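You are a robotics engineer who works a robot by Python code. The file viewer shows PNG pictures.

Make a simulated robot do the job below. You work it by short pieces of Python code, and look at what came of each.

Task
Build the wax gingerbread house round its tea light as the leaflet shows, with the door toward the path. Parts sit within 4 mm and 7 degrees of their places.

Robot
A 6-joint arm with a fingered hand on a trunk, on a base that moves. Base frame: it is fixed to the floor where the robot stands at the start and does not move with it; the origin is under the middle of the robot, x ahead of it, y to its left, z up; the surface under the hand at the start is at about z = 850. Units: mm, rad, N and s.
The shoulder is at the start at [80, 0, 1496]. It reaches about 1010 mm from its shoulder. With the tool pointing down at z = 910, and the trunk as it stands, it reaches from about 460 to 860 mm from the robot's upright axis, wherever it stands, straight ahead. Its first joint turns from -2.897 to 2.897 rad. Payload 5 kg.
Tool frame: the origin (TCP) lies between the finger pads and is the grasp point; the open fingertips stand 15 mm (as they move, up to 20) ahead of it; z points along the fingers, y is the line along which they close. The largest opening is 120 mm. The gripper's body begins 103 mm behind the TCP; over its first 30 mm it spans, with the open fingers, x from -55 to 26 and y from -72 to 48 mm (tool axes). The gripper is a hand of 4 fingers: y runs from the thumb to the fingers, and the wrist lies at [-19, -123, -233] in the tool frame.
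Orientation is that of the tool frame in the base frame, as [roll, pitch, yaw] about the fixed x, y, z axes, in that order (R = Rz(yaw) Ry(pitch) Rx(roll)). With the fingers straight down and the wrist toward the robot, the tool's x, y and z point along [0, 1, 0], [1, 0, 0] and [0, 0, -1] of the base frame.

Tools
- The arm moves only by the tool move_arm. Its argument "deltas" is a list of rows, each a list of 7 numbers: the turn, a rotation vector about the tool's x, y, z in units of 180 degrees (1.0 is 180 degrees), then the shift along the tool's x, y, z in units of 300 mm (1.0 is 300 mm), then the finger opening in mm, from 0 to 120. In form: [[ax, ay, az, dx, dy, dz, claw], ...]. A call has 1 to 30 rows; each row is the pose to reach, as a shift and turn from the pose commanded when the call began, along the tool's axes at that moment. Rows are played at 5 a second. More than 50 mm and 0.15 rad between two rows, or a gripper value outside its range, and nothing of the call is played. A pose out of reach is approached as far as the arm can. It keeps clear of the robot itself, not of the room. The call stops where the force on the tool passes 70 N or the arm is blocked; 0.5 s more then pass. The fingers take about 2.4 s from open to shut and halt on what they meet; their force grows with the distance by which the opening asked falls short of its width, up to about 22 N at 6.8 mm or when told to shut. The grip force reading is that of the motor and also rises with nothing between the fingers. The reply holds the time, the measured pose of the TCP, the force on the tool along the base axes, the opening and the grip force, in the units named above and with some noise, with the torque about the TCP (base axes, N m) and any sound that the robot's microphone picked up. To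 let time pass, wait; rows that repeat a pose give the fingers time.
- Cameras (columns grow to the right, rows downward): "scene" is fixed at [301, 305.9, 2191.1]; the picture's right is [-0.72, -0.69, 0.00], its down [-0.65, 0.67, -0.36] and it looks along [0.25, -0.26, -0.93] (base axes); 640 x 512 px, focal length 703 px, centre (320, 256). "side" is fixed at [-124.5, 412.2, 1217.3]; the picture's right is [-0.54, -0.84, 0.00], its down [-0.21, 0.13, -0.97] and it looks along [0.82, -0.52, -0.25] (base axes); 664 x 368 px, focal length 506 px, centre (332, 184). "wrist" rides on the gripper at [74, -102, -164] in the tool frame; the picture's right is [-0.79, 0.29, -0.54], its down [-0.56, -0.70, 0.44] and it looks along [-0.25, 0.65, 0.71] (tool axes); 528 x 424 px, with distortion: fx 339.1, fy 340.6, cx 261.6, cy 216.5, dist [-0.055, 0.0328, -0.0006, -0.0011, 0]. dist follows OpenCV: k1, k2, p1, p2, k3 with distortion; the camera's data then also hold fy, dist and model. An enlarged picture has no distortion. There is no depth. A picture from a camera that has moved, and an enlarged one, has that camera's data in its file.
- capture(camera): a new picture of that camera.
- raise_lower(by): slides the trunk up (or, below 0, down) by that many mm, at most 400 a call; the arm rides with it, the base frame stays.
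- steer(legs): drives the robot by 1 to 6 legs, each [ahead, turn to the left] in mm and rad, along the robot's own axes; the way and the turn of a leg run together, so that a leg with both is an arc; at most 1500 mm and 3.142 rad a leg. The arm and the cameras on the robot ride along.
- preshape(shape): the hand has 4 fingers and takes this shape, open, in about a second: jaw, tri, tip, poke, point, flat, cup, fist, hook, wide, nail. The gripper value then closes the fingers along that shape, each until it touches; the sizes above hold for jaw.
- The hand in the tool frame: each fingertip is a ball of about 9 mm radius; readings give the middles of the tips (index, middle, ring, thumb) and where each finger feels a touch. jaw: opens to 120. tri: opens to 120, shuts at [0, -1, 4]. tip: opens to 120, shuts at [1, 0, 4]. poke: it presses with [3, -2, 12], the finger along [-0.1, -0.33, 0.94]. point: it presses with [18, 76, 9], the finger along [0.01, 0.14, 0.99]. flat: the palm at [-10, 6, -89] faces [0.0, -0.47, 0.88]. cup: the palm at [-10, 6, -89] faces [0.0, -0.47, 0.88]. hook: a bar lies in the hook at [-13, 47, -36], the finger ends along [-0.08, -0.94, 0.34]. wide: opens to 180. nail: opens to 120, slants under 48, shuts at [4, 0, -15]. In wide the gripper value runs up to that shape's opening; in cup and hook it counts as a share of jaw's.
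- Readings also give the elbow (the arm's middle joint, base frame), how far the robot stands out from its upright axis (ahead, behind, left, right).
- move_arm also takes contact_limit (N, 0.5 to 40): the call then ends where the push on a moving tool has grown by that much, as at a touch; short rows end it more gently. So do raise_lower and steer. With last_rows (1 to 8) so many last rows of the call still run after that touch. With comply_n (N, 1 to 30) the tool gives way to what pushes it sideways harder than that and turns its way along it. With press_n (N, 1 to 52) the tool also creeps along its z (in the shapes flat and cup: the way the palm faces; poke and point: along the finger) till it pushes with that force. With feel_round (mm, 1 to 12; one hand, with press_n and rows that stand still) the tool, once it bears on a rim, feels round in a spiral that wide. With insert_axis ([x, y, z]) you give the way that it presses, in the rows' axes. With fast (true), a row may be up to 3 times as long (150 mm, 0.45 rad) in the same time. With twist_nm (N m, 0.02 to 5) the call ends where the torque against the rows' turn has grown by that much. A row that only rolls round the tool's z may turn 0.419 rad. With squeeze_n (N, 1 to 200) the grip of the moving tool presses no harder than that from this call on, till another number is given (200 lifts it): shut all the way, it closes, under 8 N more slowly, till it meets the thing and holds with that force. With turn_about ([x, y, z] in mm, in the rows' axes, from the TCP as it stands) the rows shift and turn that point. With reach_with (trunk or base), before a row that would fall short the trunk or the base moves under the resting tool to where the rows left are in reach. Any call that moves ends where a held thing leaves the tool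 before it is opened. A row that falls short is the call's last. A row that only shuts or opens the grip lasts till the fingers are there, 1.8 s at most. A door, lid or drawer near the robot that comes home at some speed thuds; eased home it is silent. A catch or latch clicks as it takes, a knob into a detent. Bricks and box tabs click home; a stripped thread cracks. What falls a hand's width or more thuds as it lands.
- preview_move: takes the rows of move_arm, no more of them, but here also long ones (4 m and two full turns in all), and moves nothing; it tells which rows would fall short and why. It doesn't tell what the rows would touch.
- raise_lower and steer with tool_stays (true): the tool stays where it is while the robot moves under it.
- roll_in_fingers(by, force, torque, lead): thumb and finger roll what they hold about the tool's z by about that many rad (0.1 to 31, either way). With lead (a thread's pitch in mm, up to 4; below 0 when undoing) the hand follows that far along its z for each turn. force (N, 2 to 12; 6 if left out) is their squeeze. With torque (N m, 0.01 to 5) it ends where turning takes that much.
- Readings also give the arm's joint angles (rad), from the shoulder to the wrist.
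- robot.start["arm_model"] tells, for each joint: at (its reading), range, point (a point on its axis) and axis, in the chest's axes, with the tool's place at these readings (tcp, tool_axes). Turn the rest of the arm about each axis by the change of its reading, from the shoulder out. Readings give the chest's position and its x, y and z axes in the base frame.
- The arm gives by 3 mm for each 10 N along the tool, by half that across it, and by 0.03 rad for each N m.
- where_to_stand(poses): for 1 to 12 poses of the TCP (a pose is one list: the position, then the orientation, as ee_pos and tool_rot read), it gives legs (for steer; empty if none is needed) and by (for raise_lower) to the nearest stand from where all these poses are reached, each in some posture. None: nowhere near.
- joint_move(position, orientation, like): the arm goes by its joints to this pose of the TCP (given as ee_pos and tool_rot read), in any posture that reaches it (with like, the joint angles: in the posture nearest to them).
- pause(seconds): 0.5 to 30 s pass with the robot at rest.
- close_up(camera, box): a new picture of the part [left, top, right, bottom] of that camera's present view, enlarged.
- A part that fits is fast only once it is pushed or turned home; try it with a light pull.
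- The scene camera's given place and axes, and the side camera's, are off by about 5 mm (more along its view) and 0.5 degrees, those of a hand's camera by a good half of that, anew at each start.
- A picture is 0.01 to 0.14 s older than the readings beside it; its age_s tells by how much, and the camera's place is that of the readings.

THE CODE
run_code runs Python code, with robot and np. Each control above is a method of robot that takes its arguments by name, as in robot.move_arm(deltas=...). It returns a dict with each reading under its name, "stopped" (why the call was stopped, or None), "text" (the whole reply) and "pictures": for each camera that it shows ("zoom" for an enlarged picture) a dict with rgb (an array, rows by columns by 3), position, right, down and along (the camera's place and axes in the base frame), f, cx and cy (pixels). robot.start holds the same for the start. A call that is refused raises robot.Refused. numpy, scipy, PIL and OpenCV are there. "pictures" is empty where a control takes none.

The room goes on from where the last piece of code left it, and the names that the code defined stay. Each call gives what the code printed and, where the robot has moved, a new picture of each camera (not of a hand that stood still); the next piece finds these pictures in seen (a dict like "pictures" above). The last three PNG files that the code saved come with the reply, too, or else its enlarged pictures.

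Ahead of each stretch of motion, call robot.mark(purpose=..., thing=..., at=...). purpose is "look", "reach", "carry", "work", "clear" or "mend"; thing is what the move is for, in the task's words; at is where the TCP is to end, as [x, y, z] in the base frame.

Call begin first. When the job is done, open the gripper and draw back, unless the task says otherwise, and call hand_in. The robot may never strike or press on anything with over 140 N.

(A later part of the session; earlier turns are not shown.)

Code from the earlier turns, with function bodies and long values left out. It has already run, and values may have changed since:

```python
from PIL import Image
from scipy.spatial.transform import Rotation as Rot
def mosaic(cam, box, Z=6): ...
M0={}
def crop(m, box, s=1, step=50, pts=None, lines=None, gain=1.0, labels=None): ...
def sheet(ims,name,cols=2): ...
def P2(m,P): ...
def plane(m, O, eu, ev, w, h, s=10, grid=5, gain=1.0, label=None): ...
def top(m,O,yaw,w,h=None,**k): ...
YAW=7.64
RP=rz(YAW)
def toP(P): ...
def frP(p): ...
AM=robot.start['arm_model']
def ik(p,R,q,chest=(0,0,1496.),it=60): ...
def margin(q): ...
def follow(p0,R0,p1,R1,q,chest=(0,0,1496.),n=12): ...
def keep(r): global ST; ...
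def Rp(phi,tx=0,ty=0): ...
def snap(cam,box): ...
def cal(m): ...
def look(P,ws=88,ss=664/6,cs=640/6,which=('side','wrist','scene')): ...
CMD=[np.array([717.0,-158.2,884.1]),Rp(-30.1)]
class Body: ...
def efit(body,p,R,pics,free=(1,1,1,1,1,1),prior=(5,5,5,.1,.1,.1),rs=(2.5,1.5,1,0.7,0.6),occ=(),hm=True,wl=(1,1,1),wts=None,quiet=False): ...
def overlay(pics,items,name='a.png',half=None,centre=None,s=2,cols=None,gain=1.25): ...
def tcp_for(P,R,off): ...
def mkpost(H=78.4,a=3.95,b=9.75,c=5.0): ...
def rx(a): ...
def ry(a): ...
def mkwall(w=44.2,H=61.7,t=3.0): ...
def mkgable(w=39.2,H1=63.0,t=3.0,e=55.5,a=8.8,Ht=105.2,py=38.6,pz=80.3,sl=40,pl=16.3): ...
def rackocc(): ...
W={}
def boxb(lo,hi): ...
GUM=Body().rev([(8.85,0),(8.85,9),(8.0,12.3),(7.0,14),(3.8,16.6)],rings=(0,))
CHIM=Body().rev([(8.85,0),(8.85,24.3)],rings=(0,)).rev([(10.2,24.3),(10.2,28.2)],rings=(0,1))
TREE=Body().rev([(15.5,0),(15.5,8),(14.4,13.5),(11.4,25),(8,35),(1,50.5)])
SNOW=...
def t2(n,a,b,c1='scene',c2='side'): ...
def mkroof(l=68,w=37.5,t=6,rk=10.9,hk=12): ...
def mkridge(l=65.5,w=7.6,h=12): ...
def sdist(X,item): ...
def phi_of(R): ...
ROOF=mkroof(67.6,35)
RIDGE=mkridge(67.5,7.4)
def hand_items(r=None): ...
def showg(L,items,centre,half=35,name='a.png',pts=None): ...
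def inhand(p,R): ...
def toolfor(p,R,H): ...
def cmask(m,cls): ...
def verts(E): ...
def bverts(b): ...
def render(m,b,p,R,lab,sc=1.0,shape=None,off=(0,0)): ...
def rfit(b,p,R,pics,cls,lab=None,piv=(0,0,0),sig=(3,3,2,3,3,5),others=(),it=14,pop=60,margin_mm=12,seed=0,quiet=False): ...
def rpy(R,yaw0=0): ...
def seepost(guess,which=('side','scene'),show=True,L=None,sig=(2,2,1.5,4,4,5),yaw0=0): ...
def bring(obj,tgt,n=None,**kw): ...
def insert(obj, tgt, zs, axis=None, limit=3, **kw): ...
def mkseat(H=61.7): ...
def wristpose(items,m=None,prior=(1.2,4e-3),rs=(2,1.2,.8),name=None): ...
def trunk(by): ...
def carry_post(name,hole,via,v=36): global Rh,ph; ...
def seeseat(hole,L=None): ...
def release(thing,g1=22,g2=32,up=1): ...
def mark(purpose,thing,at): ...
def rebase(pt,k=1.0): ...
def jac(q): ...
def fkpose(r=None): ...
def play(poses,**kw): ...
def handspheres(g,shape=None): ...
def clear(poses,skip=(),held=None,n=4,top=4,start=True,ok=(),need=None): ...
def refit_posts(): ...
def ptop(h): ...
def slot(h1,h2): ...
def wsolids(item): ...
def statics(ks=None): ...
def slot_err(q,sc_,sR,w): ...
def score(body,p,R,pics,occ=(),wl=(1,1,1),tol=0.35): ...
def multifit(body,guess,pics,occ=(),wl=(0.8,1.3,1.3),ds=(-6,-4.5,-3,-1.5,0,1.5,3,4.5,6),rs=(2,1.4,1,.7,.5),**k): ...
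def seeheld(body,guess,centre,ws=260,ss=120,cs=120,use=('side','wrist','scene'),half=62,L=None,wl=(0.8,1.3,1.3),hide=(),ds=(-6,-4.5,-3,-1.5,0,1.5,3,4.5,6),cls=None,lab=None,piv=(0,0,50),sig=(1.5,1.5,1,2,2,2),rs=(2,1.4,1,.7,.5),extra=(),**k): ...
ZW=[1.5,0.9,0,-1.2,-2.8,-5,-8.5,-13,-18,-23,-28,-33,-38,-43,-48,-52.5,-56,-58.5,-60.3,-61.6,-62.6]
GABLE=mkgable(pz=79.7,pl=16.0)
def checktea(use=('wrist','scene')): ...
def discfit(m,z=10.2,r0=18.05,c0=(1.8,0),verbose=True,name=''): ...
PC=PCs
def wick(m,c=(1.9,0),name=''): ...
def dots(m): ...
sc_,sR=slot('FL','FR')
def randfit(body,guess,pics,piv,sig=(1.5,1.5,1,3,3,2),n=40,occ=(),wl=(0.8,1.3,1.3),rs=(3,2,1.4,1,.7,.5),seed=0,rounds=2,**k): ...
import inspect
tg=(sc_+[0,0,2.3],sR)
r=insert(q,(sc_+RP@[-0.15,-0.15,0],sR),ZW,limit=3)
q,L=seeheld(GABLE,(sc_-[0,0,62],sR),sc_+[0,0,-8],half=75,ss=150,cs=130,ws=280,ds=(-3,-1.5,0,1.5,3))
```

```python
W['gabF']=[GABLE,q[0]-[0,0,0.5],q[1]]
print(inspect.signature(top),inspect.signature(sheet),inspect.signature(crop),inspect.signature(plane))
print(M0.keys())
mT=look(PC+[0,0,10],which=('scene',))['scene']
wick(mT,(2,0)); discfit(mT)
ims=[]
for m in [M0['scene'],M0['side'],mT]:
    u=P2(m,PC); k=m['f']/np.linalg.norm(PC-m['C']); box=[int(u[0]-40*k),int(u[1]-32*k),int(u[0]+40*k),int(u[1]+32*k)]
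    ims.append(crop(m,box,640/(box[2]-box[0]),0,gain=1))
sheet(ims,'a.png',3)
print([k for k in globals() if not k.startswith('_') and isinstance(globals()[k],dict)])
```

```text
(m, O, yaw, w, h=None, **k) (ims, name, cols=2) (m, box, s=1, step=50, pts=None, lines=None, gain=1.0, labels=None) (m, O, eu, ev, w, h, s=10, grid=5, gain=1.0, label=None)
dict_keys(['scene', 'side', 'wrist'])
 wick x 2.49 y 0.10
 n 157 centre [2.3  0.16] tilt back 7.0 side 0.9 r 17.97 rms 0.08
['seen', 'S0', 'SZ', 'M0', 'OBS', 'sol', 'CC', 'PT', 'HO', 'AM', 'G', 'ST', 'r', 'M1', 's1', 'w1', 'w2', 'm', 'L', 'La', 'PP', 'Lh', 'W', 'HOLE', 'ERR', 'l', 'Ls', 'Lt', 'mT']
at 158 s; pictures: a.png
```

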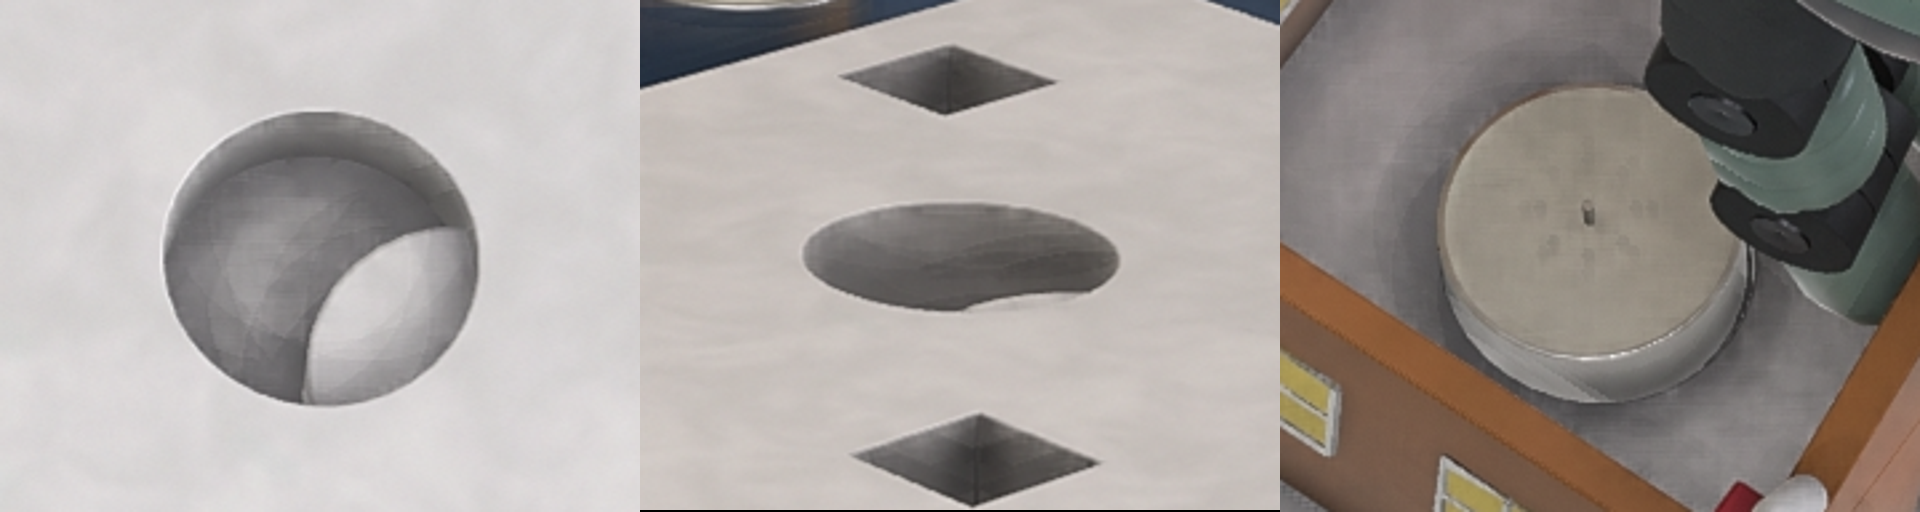

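```python
for k in W: print(k,toP(W[k][1]),np.round(np.degrees(Rot.from_matrix(RP.T@W[k][2]).as_rotvec()),1))
print(vars(GUM).keys())
for nm,b in [('GUM',GUM),('RIDGE',RIDGE),('TREE',TREE),('SNOW',SNOW),('CHIM',CHIM),('ROOF',ROOF)]:
    print(nm,{k:(v if k in('revs',) else len(v)) for k,v in vars(b).items()})
print(AM)
```

```text
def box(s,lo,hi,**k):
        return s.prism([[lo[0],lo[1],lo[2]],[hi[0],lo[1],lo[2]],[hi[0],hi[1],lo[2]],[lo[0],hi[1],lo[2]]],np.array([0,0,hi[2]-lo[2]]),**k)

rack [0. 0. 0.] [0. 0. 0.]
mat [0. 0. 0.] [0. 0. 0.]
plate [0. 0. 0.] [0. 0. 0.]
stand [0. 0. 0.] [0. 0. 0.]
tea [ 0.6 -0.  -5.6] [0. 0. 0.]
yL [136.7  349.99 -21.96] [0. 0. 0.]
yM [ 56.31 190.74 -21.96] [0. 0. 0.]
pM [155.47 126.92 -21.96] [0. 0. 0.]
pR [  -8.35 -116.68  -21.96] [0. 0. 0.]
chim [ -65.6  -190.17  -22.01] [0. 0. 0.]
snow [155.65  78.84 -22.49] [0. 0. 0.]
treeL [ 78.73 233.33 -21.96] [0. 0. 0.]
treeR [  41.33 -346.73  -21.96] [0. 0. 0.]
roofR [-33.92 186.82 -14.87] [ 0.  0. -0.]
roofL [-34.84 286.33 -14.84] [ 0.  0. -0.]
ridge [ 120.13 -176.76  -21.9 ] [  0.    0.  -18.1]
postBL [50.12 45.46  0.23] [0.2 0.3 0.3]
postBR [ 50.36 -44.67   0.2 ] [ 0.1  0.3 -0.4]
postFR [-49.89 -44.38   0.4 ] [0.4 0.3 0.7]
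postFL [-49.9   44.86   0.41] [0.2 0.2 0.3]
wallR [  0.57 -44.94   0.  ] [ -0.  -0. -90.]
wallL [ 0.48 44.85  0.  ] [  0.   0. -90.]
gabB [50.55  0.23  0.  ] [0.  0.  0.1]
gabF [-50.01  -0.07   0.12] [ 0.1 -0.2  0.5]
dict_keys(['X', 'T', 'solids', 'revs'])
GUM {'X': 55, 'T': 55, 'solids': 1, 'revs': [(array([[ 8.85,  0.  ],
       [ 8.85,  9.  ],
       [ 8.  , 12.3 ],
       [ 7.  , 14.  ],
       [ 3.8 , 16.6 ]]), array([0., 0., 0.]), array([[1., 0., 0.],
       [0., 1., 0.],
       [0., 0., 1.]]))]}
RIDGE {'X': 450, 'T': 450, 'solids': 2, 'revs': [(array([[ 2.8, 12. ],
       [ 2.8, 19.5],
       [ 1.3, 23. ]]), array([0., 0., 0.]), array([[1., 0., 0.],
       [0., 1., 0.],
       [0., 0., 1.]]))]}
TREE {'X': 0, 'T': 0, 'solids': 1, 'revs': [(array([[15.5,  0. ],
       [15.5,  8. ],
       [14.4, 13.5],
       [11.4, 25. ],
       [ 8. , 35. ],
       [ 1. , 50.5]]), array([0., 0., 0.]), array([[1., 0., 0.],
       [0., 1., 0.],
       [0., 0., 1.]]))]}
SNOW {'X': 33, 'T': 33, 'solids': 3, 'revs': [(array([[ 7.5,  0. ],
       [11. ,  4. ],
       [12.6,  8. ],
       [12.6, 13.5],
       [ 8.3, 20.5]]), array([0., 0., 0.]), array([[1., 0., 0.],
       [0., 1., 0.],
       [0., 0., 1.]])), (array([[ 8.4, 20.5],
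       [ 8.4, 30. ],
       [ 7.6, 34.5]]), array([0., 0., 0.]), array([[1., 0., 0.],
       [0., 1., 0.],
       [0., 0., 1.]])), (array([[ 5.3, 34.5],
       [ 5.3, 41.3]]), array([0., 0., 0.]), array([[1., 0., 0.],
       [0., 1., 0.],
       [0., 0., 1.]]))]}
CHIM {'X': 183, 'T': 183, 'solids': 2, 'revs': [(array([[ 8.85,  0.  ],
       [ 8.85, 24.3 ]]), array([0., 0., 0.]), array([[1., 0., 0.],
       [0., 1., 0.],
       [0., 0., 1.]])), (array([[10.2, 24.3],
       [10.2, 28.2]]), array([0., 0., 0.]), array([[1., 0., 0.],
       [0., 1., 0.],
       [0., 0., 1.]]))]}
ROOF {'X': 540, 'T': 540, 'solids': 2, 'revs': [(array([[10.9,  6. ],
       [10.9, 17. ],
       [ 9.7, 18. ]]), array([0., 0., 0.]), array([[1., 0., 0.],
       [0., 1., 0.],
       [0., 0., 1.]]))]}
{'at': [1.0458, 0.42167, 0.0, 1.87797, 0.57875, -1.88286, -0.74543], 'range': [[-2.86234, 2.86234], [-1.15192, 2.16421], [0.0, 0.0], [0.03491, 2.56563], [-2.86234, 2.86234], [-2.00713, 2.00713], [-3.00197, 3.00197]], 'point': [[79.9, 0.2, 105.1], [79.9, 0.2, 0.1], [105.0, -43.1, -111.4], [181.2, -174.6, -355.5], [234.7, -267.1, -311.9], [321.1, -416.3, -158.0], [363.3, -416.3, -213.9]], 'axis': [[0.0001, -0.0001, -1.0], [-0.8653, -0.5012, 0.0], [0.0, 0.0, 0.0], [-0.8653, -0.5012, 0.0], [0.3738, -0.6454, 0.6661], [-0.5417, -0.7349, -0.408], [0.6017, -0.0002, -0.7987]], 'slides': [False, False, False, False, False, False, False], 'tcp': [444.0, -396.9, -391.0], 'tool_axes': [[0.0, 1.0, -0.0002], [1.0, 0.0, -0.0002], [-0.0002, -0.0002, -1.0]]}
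at 158 s; pictures: none, as the robot has not moved
```

```python
ms=cal(mosaic('side',[70,90,292,195]))
Image.fromarray(np.clip(ms['rgb']*1.25,0,255).astype(np.uint8)).save('a.png')
mc=cal(mosaic('scene',[60,100,250,290]))
Image.fromarray(mc['rgb']).rotate(-42,Image.BICUBIC,expand=False).resize((1500,1500),Image.BICUBIC).save('b.png')
ims=[]
for c in ['side','scene']:
  for k,h in [('treeL',25),('snow',20),('chim',14),('yM',8)]:
    P=W[k][1]+[0,0,h]; m=look(P,which=(c,))[c]; u=P2(m,P); kk=m['f']/np.linalg.norm(P-m['C']); box=[int(u[0]-32*kk),int(u[1]-32*kk),int(u[0]+32*kk),int(u[1]+32*kk)]
    ims.append(crop(m,box,440/(box[2]-box[0]),0,gain=1.3 if c=='side' else 1))
sheet(ims,'c.png',4)
```

```text
at 158 s; pictures: a.png, b.png, c.png
```

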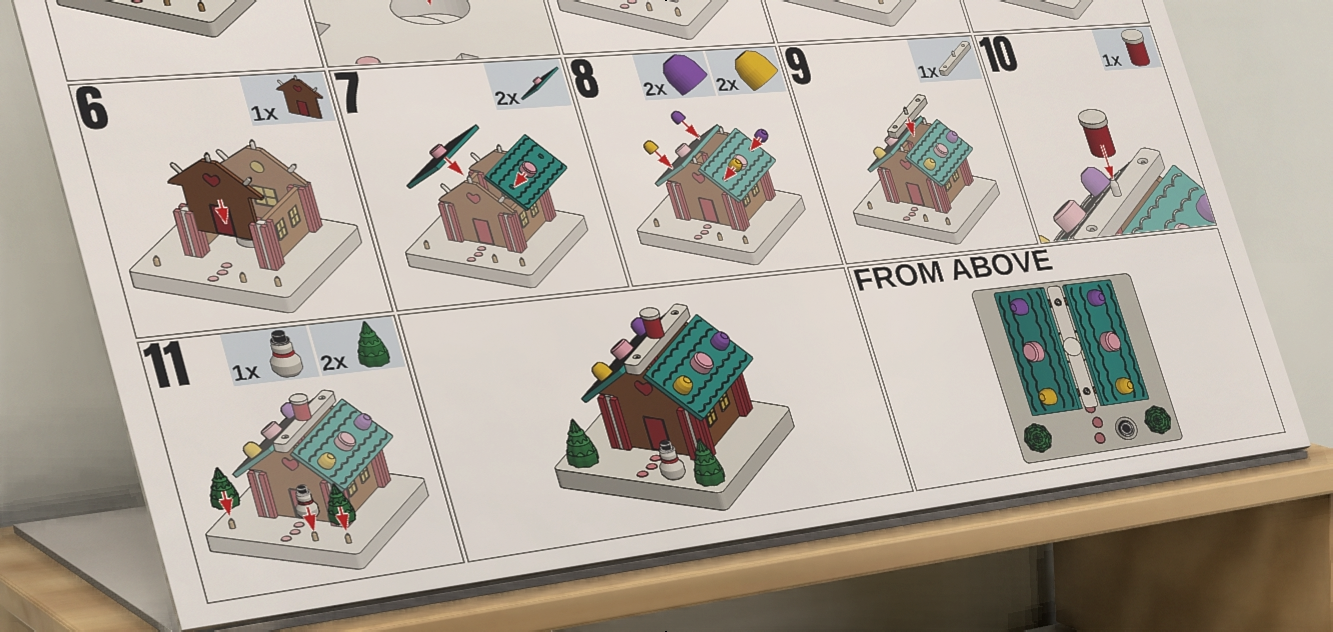

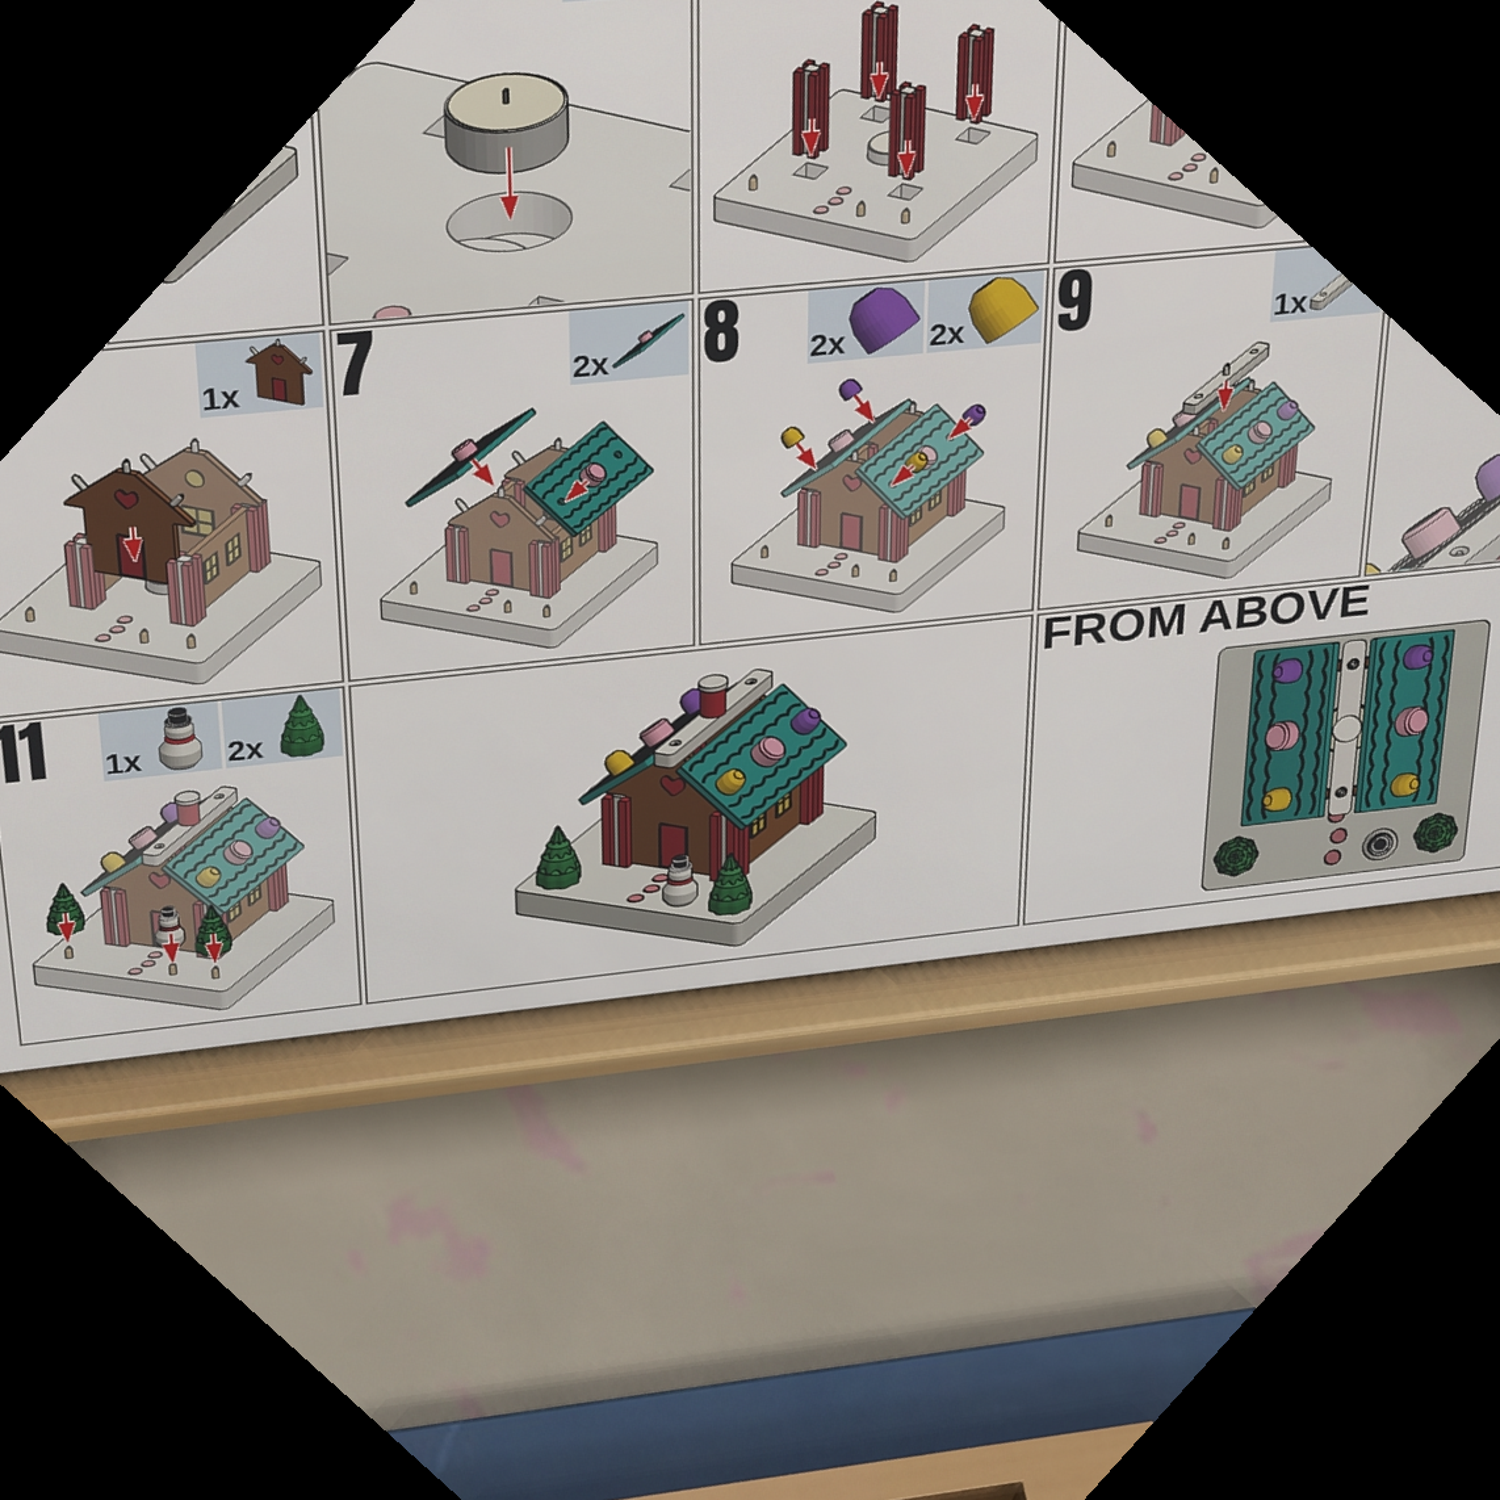

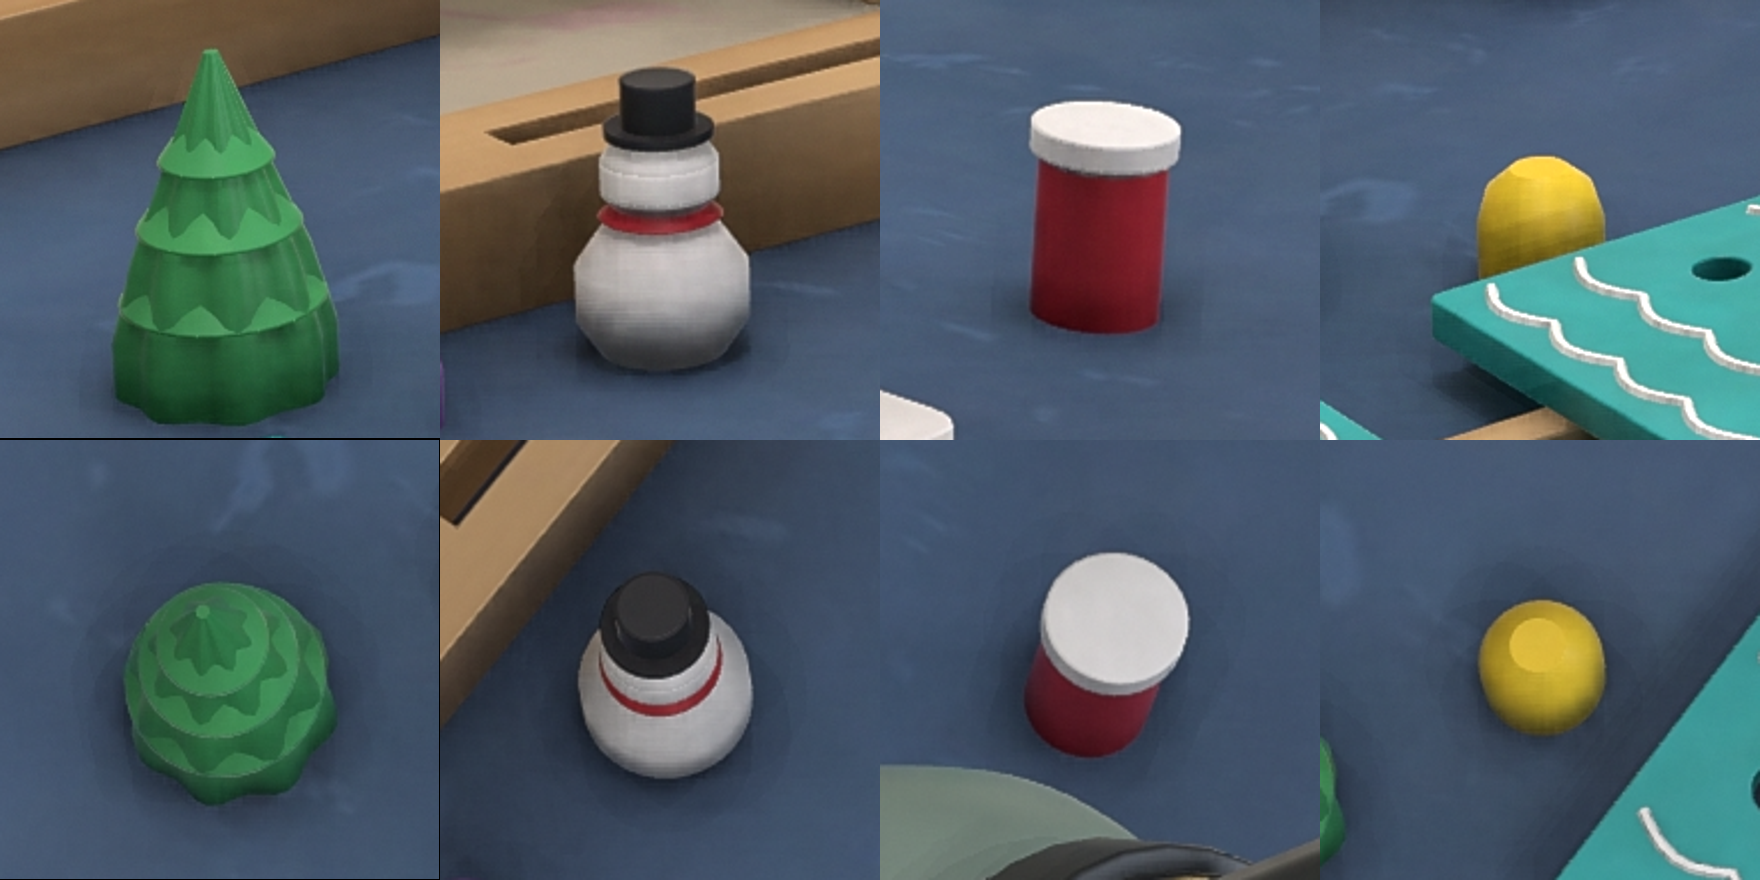

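```python
mr=cal(mosaic('scene',[240,295,365,420]))
ims=[top(mr,W[k][1]+[0,0,6],YAW,90,150,s=6,grid=0) for k in('roofL','roofR')]
m10=cal(snap('side',[235,108,285,135.7])); mfa=cal(snap('scene',[185,118,245,166])); mbig=cal(snap('scene',[130,178,190,226]))
sheet(ims,'a.png',2)
sheet([Image.fromarray(np.clip(m10['rgb']*1.25,0,255).astype(np.uint8)).resize((1000,554),Image.BICUBIC),Image.fromarray(mfa['rgb']).rotate(-45,Image.BICUBIC).resize((1000,800),Image.BICUBIC)],'b.png',2)
X=np.array(ROOF.X); print(X[np.abs(np.abs(X[:,0])-49.9)<4.2][np.abs(X[np.abs(np.abs(X[:,0])-49.9)<4.2][:,1])<10].mean(0))
print([(c,R[:,2],p) for p,c,R in GABLE.revs])
```

```text
[-0.  0.  6.]
[(array([  0. ,   0. , 105.2]), array([0., 0., 1.]), array([[ 3. ,  0. ],
       [ 3. ,  8.5],
       [ 1.3, 12. ]])), (array([ 0. , 38.6, 79.7]), array([0.  , 0.64, 0.77]), array([[ 3. ,  0. ],
       [ 3. , 12.5],
       [ 1.3, 16. ]])), (array([  0. , -38.6,  79.7]), array([ 0.  , -0.64,  0.77]), array([[ 3. ,  0. ],
       [ 3. , 12.5],
       [ 1.3, 16. ]]))]
at 158 s; pictures: a.png, b.png
```

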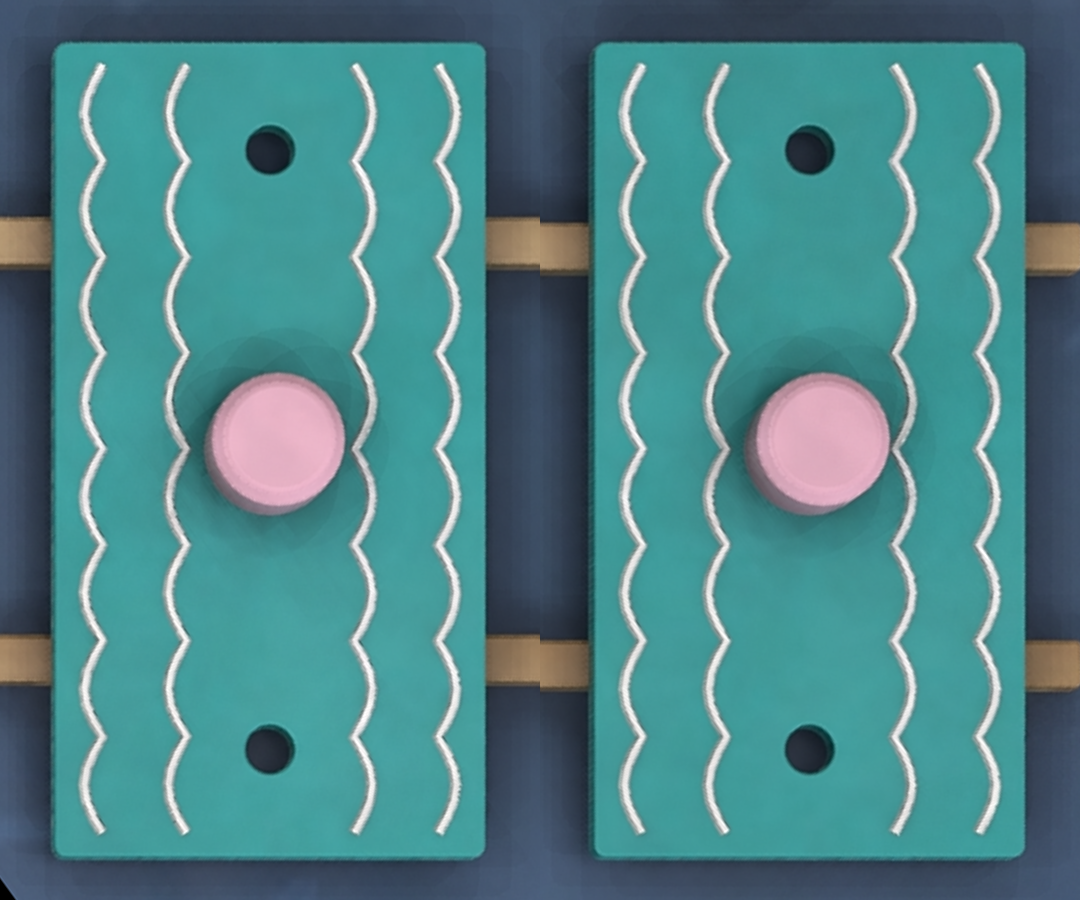

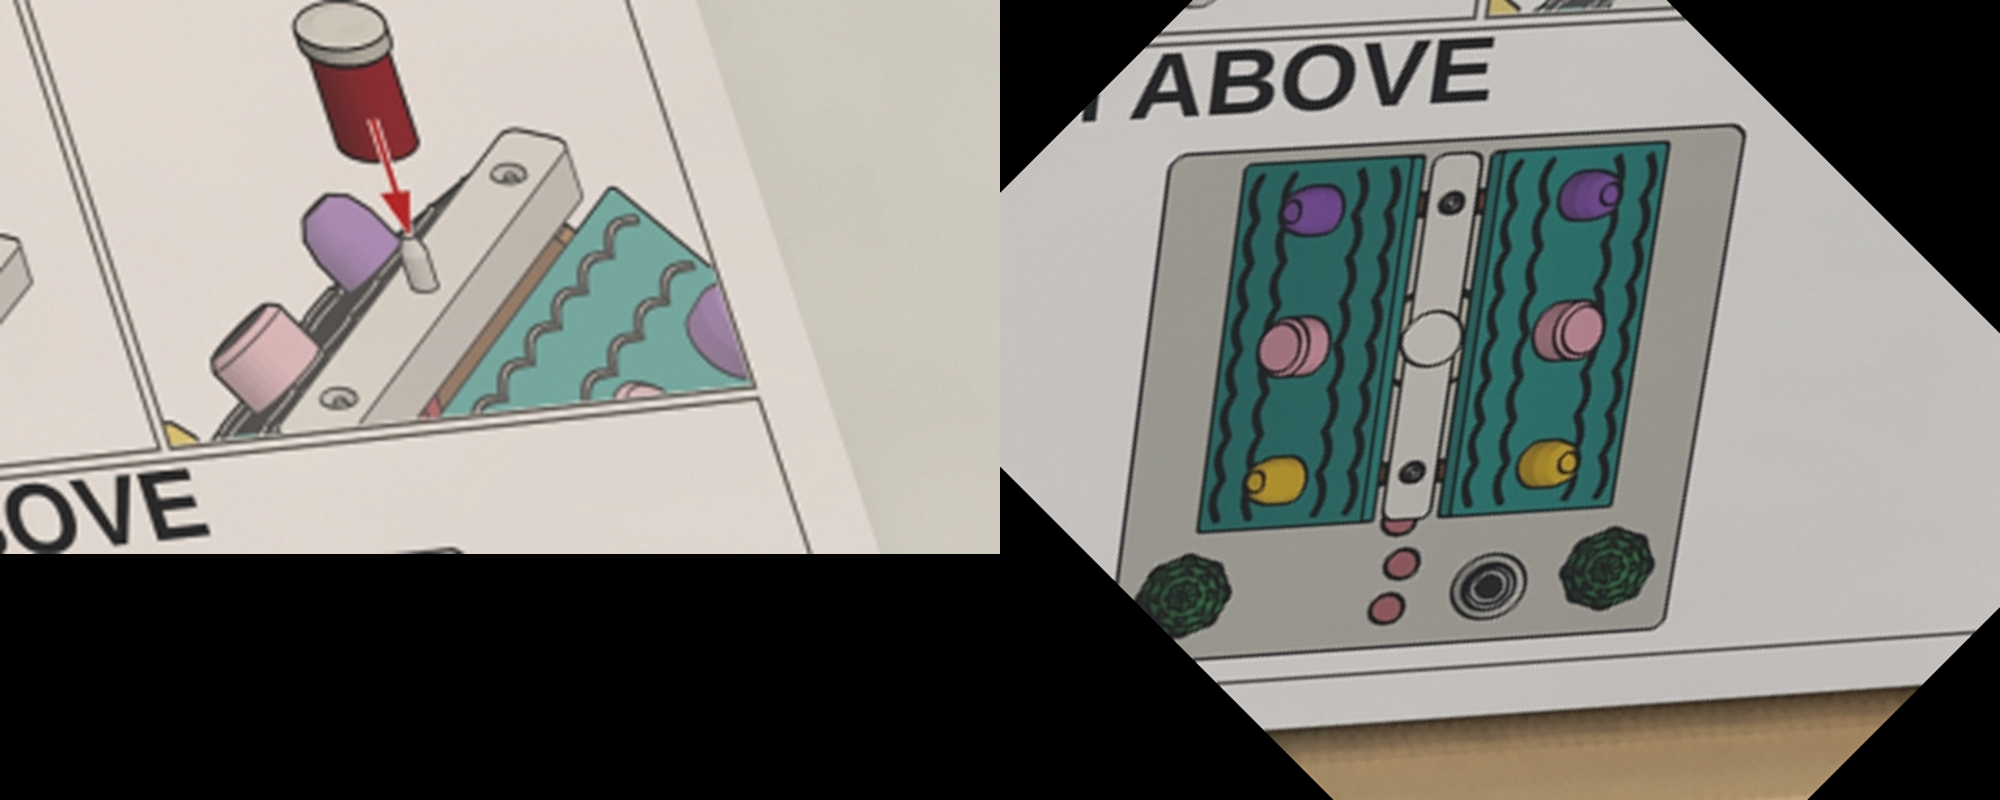

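```python
SL={'L':RP@rx(-40),'R':RP@rx(40)}
print(SL['L'][:,2]@RP, SL['R'][:,2]@RP)
def Rg(Ro,phi,tx=0,ty=0): return Ro@RP.T@Rp(phi,tx,ty)
qnow=np.array(ST['joint angles']); 
def mg(P,R,ch):
    q_,w,mm=follow(CMD[0]+[0,0,40],CMD[1],P,R,qnow,(0,0,ch),n=6); q_,e=ik(P,R,q_,(0,0,ch))
    return margin(q_) if e<1 else -1
ops={}
for k,h in [('roofR',19.5),('roofL',19.5),('yL',14),('yM',14),('pM',14),('pR',14),('ridge',14),('chim',20),('snow',16),('treeL',14),('treeR',14)]: ops['pick '+k]=(W[k][1]+[0,0,h],RP)
for s,sg in(('L',1),('R',-1)):
    for x in(-50,0,50): ops[f'put {s}{x}']=(frP([x,sg*38.6,79.7])+SL[s][:,2]*28,SL[s])
ops['put ridge']=(frP([0,0,128]),RP); ops['put chim']=(frP([0,0,150]),RP)
ops['put treeL']=(frP([-91,71,20]),RP); ops['put treeR']=(frP([-91,-71,20]),RP)
phis=list(range(-120,121,15))
for ch in(1440,1480,1527):
    print('chest',ch,'      ',' '.join('%5d'%p for p in phis))
    for k,(P,Ro) in ops.items(): print('%-16s'%k,' '.join(('%5.2f'%v if v>=0 else '    -') for v in [mg(P,Rg(Ro,p),ch) for p in phis]))
```

```text
[-0.    0.64  0.77] [ 0.   -0.64  0.77]
chest 1440         -120  -105   -90   -75   -60   -45   -30   -15     0    15    30    45    60    75    90   105   120
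pick roofR           -     -     -  0.13  0.28  0.43  0.55  0.53  0.53  0.55  0.56  0.44  0.31  0.18  0.06     -     -
pick roofL           -     -     -  0.03  0.17  0.32  0.46  0.58  0.55  0.56  0.59  0.55  0.43  0.30  0.17  0.06     -
pick yL              -     -     -  0.37  0.44  0.54  0.66  0.76  0.84  0.87  0.85  0.79  0.70  0.61  0.55     -     -
pick yM              -  0.03  0.13  0.25  0.39  0.52  0.64  0.73  0.76  0.73  0.66  0.55  0.44  0.32  0.22  0.13  0.07
pick pM              -  0.35  0.38  0.46  0.58  0.69  0.79  0.85  0.86  0.83  0.75  0.66  0.58  0.53     -     -     -
pick pR           0.18  0.30  0.43  0.56  0.67  0.75  0.77  0.74  0.66  0.55  0.44  0.33  0.24  0.16  0.12  0.15     -
pick ridge           -  0.48  0.67  0.77  0.86  0.93  0.96  0.95  0.90  0.75  0.37     -     -     -     -     -     -
pick chim         0.23  0.36  0.50  0.62  0.71  0.75  0.74  0.67  0.57  0.46  0.35  0.25  0.16  0.10  0.08  0.12     -
pick snow            -  0.37  0.41  0.50  0.61  0.72  0.81  0.86  0.86  0.81  0.74  0.65  0.57  0.38     -     -     -
pick treeL        0.02  0.07  0.15  0.25  0.38  0.51  0.63  0.73  0.78  0.77  0.71  0.61  0.50  0.39  0.29  0.22  0.17
pick treeR           -  0.17  0.66  0.82  0.89  0.88  0.81  0.64     -     -     -     -     -     -     -     -     -
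put L-50             -     -  0.11  0.25  0.38  0.50  0.49  0.41  0.37  0.35  0.36  0.20  0.05     -     -     -     -
put L0               -  0.01  0.14  0.28  0.42  0.54  0.62  0.54  0.50  0.49  0.39  0.24  0.10     -     -     -     -
put L50              -  0.05  0.18  0.32  0.45  0.57  0.65  0.68  0.64  0.55  0.43  0.29  0.16  0.04     -     -     -
put R-50             -     -     -     -  0.02  0.11  0.17  0.20  0.20  0.16  0.10  0.01     -     -     -     -     -
put R0               -     -     -     -  0.09  0.18  0.25  0.28  0.28  0.25  0.18  0.10  0.02     -     -     -     -
put R50              -     -     -  0.07  0.16  0.26  0.33  0.36  0.37  0.33  0.27  0.21     -     -     -     -     -
put ridge            -     -     -  0.11  0.21  0.29  0.34  0.35  0.31  0.25  0.17  0.07     -     -     -     -     -
put chim             -     -     -  0.06  0.16  0.23  0.28  0.28  0.25  0.20  0.12  0.03     -     -     -     -     -
put treeL            -     -  0.07  0.23  0.38  0.41  0.39  0.39  0.42  0.47  0.37  0.23  0.10     -     -     -     -
put treeR         0.00  0.14  0.28  0.42  0.54  0.52  0.53  0.56  0.51  0.39  0.26  0.14  0.02     -     -     -     -
chest 1480         -120  -105   -90   -75   -60   -45   -30   -15     0    15    30    45    60    75    90   105   120
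pick roofR           -     -  0.08  0.22  0.37  0.53  0.65  0.62  0.62  0.65  0.67  0.54  0.40  0.27  0.15  0.04     -
pick roofL           -     -  0.00  0.12  0.26  0.41  0.56  0.68  0.65  0.66  0.69  0.65  0.52  0.39  0.26  0.14  0.04
pick yL              -     -     -  0.45  0.55  0.64  0.76  0.87  0.95  0.98  0.96  0.89  0.81  0.73  0.37     -     -
pick yM           0.08  0.13  0.23  0.34  0.48  0.62  0.75  0.84  0.88  0.85  0.76  0.65  0.53  0.42  0.32  0.24  0.20
pick pM              -     -  0.50  0.57  0.67  0.79  0.90  0.96  0.98  0.94  0.86  0.77  0.70     -     -     -     -
pick pR           0.27  0.39  0.52  0.66  0.78  0.86  0.89  0.85  0.76  0.65  0.53  0.43  0.34  0.29  0.32     -     -
pick ridge           -     -  0.60  0.82  0.94  0.99  0.99  0.92  0.79  0.53     -     -     -     -     -     -     -
pick chim         0.32  0.45  0.59  0.72  0.82  0.87  0.85  0.78  0.67  0.56  0.44  0.34  0.27  0.24     -     -     -
pick snow            -     -  0.52  0.60  0.71  0.83  0.92  0.98  0.97  0.92  0.84  0.76  0.56     -     -     -     -
pick treeL        0.17  0.18  0.24  0.35  0.47  0.61  0.74  0.84  0.89  0.88  0.81  0.71  0.60  0.49  0.39  0.33  0.35
pick treeR           -     -  0.36  0.63  0.72  0.71  0.61  0.28     -     -     -     -     -     -     -     -     -
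put L-50             -     -  0.13  0.27  0.41  0.55  0.58  0.51  0.45  0.43  0.44  0.32  0.16  0.02     -     -     -
put L0               -  0.03  0.17  0.31  0.45  0.58  0.68  0.63  0.58  0.56  0.50  0.35  0.21  0.07     -     -     -
put L50              -  0.08  0.20  0.34  0.49  0.62  0.71  0.76  0.72  0.66  0.53  0.40  0.26  0.14  0.04     -     -
put R-50             -     -     -  0.02  0.12  0.21  0.26  0.28  0.26  0.22  0.14  0.06     -     -     -     -     -
put R0               -     -     -  0.09  0.19  0.27  0.33  0.36  0.35  0.30  0.23  0.16     -     -     -     -     -
put R50              -     -  0.07  0.16  0.26  0.35  0.41  0.44  0.44  0.40  0.34     -     -     -     -     -     -
put ridge            -     -  0.07  0.20  0.31  0.40  0.46  0.46  0.42  0.35  0.25  0.15  0.04     -     -     -     -
put chim             -     -  0.03  0.15  0.26  0.34  0.39  0.40  0.36  0.29  0.21  0.10  0.00     -     -     -     -
put treeL            -  0.02  0.16  0.32  0.49  0.51  0.48  0.48  0.51  0.56  0.47  0.32  0.19  0.06     -     -     -
put treeR         0.09  0.23  0.38  0.53  0.64  0.61  0.62  0.65  0.61  0.49  0.35  0.23  0.11  0.00     -     -     -
chest 1527         -120  -105   -90   -75   -60   -45   -30   -15     0    15    30    45    60    75    90   105   120
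pick roofR           -  0.08  0.19  0.33  0.48  0.65  0.78  0.75  0.75  0.78  0.80  0.66  0.52  0.38  0.26  0.16  0.07
pick roofL           -  0.02  0.11  0.23  0.37  0.52  0.68  0.80  0.78  0.79  0.82  0.78  0.64  0.50  0.37  0.25  0.16
pick yL              -     -     -     -  0.50  0.78  0.89  1.01  1.09  1.10  1.04  0.94  0.76  0.44     -     -     -
pick yM           0.25  0.27  0.35  0.46  0.59  0.74  0.87  0.97  1.01  0.98  0.89  0.77  0.65  0.53  0.45  0.40     -
pick pM              -     -     -  0.65  0.80  0.92  1.03  1.11  1.10  1.03  0.91  0.71  0.26     -     -     -     -
pick pR           0.39  0.50  0.64  0.78  0.91  1.00  1.02  0.98  0.89  0.77  0.65  0.55  0.49     -     -     -     -
pick ridge           -     -     -  0.55  0.72  0.79  0.79  0.70  0.49     -     -     -     -     -     -     -     -
pick chim         0.44  0.57  0.71  0.85  0.95  1.00  0.98  0.90  0.79  0.67  0.56  0.48  0.44     -     -     -     -
pick snow            -     -     -  0.69  0.84  0.96  1.06  1.10  1.06  0.98  0.83  0.59     -     -     -     -     -
pick treeL           -  0.35  0.38  0.47  0.59  0.72  0.86  0.97  1.03  1.01  0.94  0.83  0.72  0.61  0.54  0.31     -
pick treeR           -     -     -     -  0.33  0.32     -     -     -     -     -     -     -     -     -     -     -
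put L-50             -  0.03  0.16  0.30  0.45  0.60  0.71  0.63  0.57  0.54  0.54  0.46  0.30  0.15  0.03     -     -
put L0               -  0.07  0.20  0.34  0.49  0.63  0.75  0.75  0.69  0.67  0.63  0.48  0.34  0.20  0.08     -     -
put L50           0.07  0.13  0.24  0.38  0.53  0.67  0.78  0.85  0.83  0.78  0.66  0.52  0.39  0.26  0.16  0.08  0.03
put R-50             -     -  0.04  0.15  0.25  0.32  0.37  0.37  0.34  0.29  0.21  0.13     -     -     -     -     -
put R0               -  0.01  0.11  0.21  0.31  0.39  0.44  0.45  0.43  0.38  0.31     -     -     -     -     -     -
put R50           0.07  0.11  0.19  0.28  0.38  0.46  0.52  0.54  0.52  0.48  0.29     -     -     -     -     -     -
put ridge            -  0.04  0.17  0.30  0.43  0.53  0.59  0.60  0.55  0.47  0.36  0.25  0.13  0.03     -     -     -
put chim             -  0.00  0.12  0.25  0.37  0.47  0.53  0.54  0.49  0.41  0.31  0.20  0.09     -     -     -     -
put treeL         0.00  0.12  0.27  0.43  0.61  0.63  0.61  0.61  0.64  0.69  0.58  0.44  0.29  0.17  0.06     -     -
put treeR         0.19  0.33  0.49  0.65  0.76  0.74  0.74  0.78  0.73  0.60  0.46  0.33  0.22  0.12  0.04     -     -
at 158 s; pictures: none, as the robot has not moved
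```

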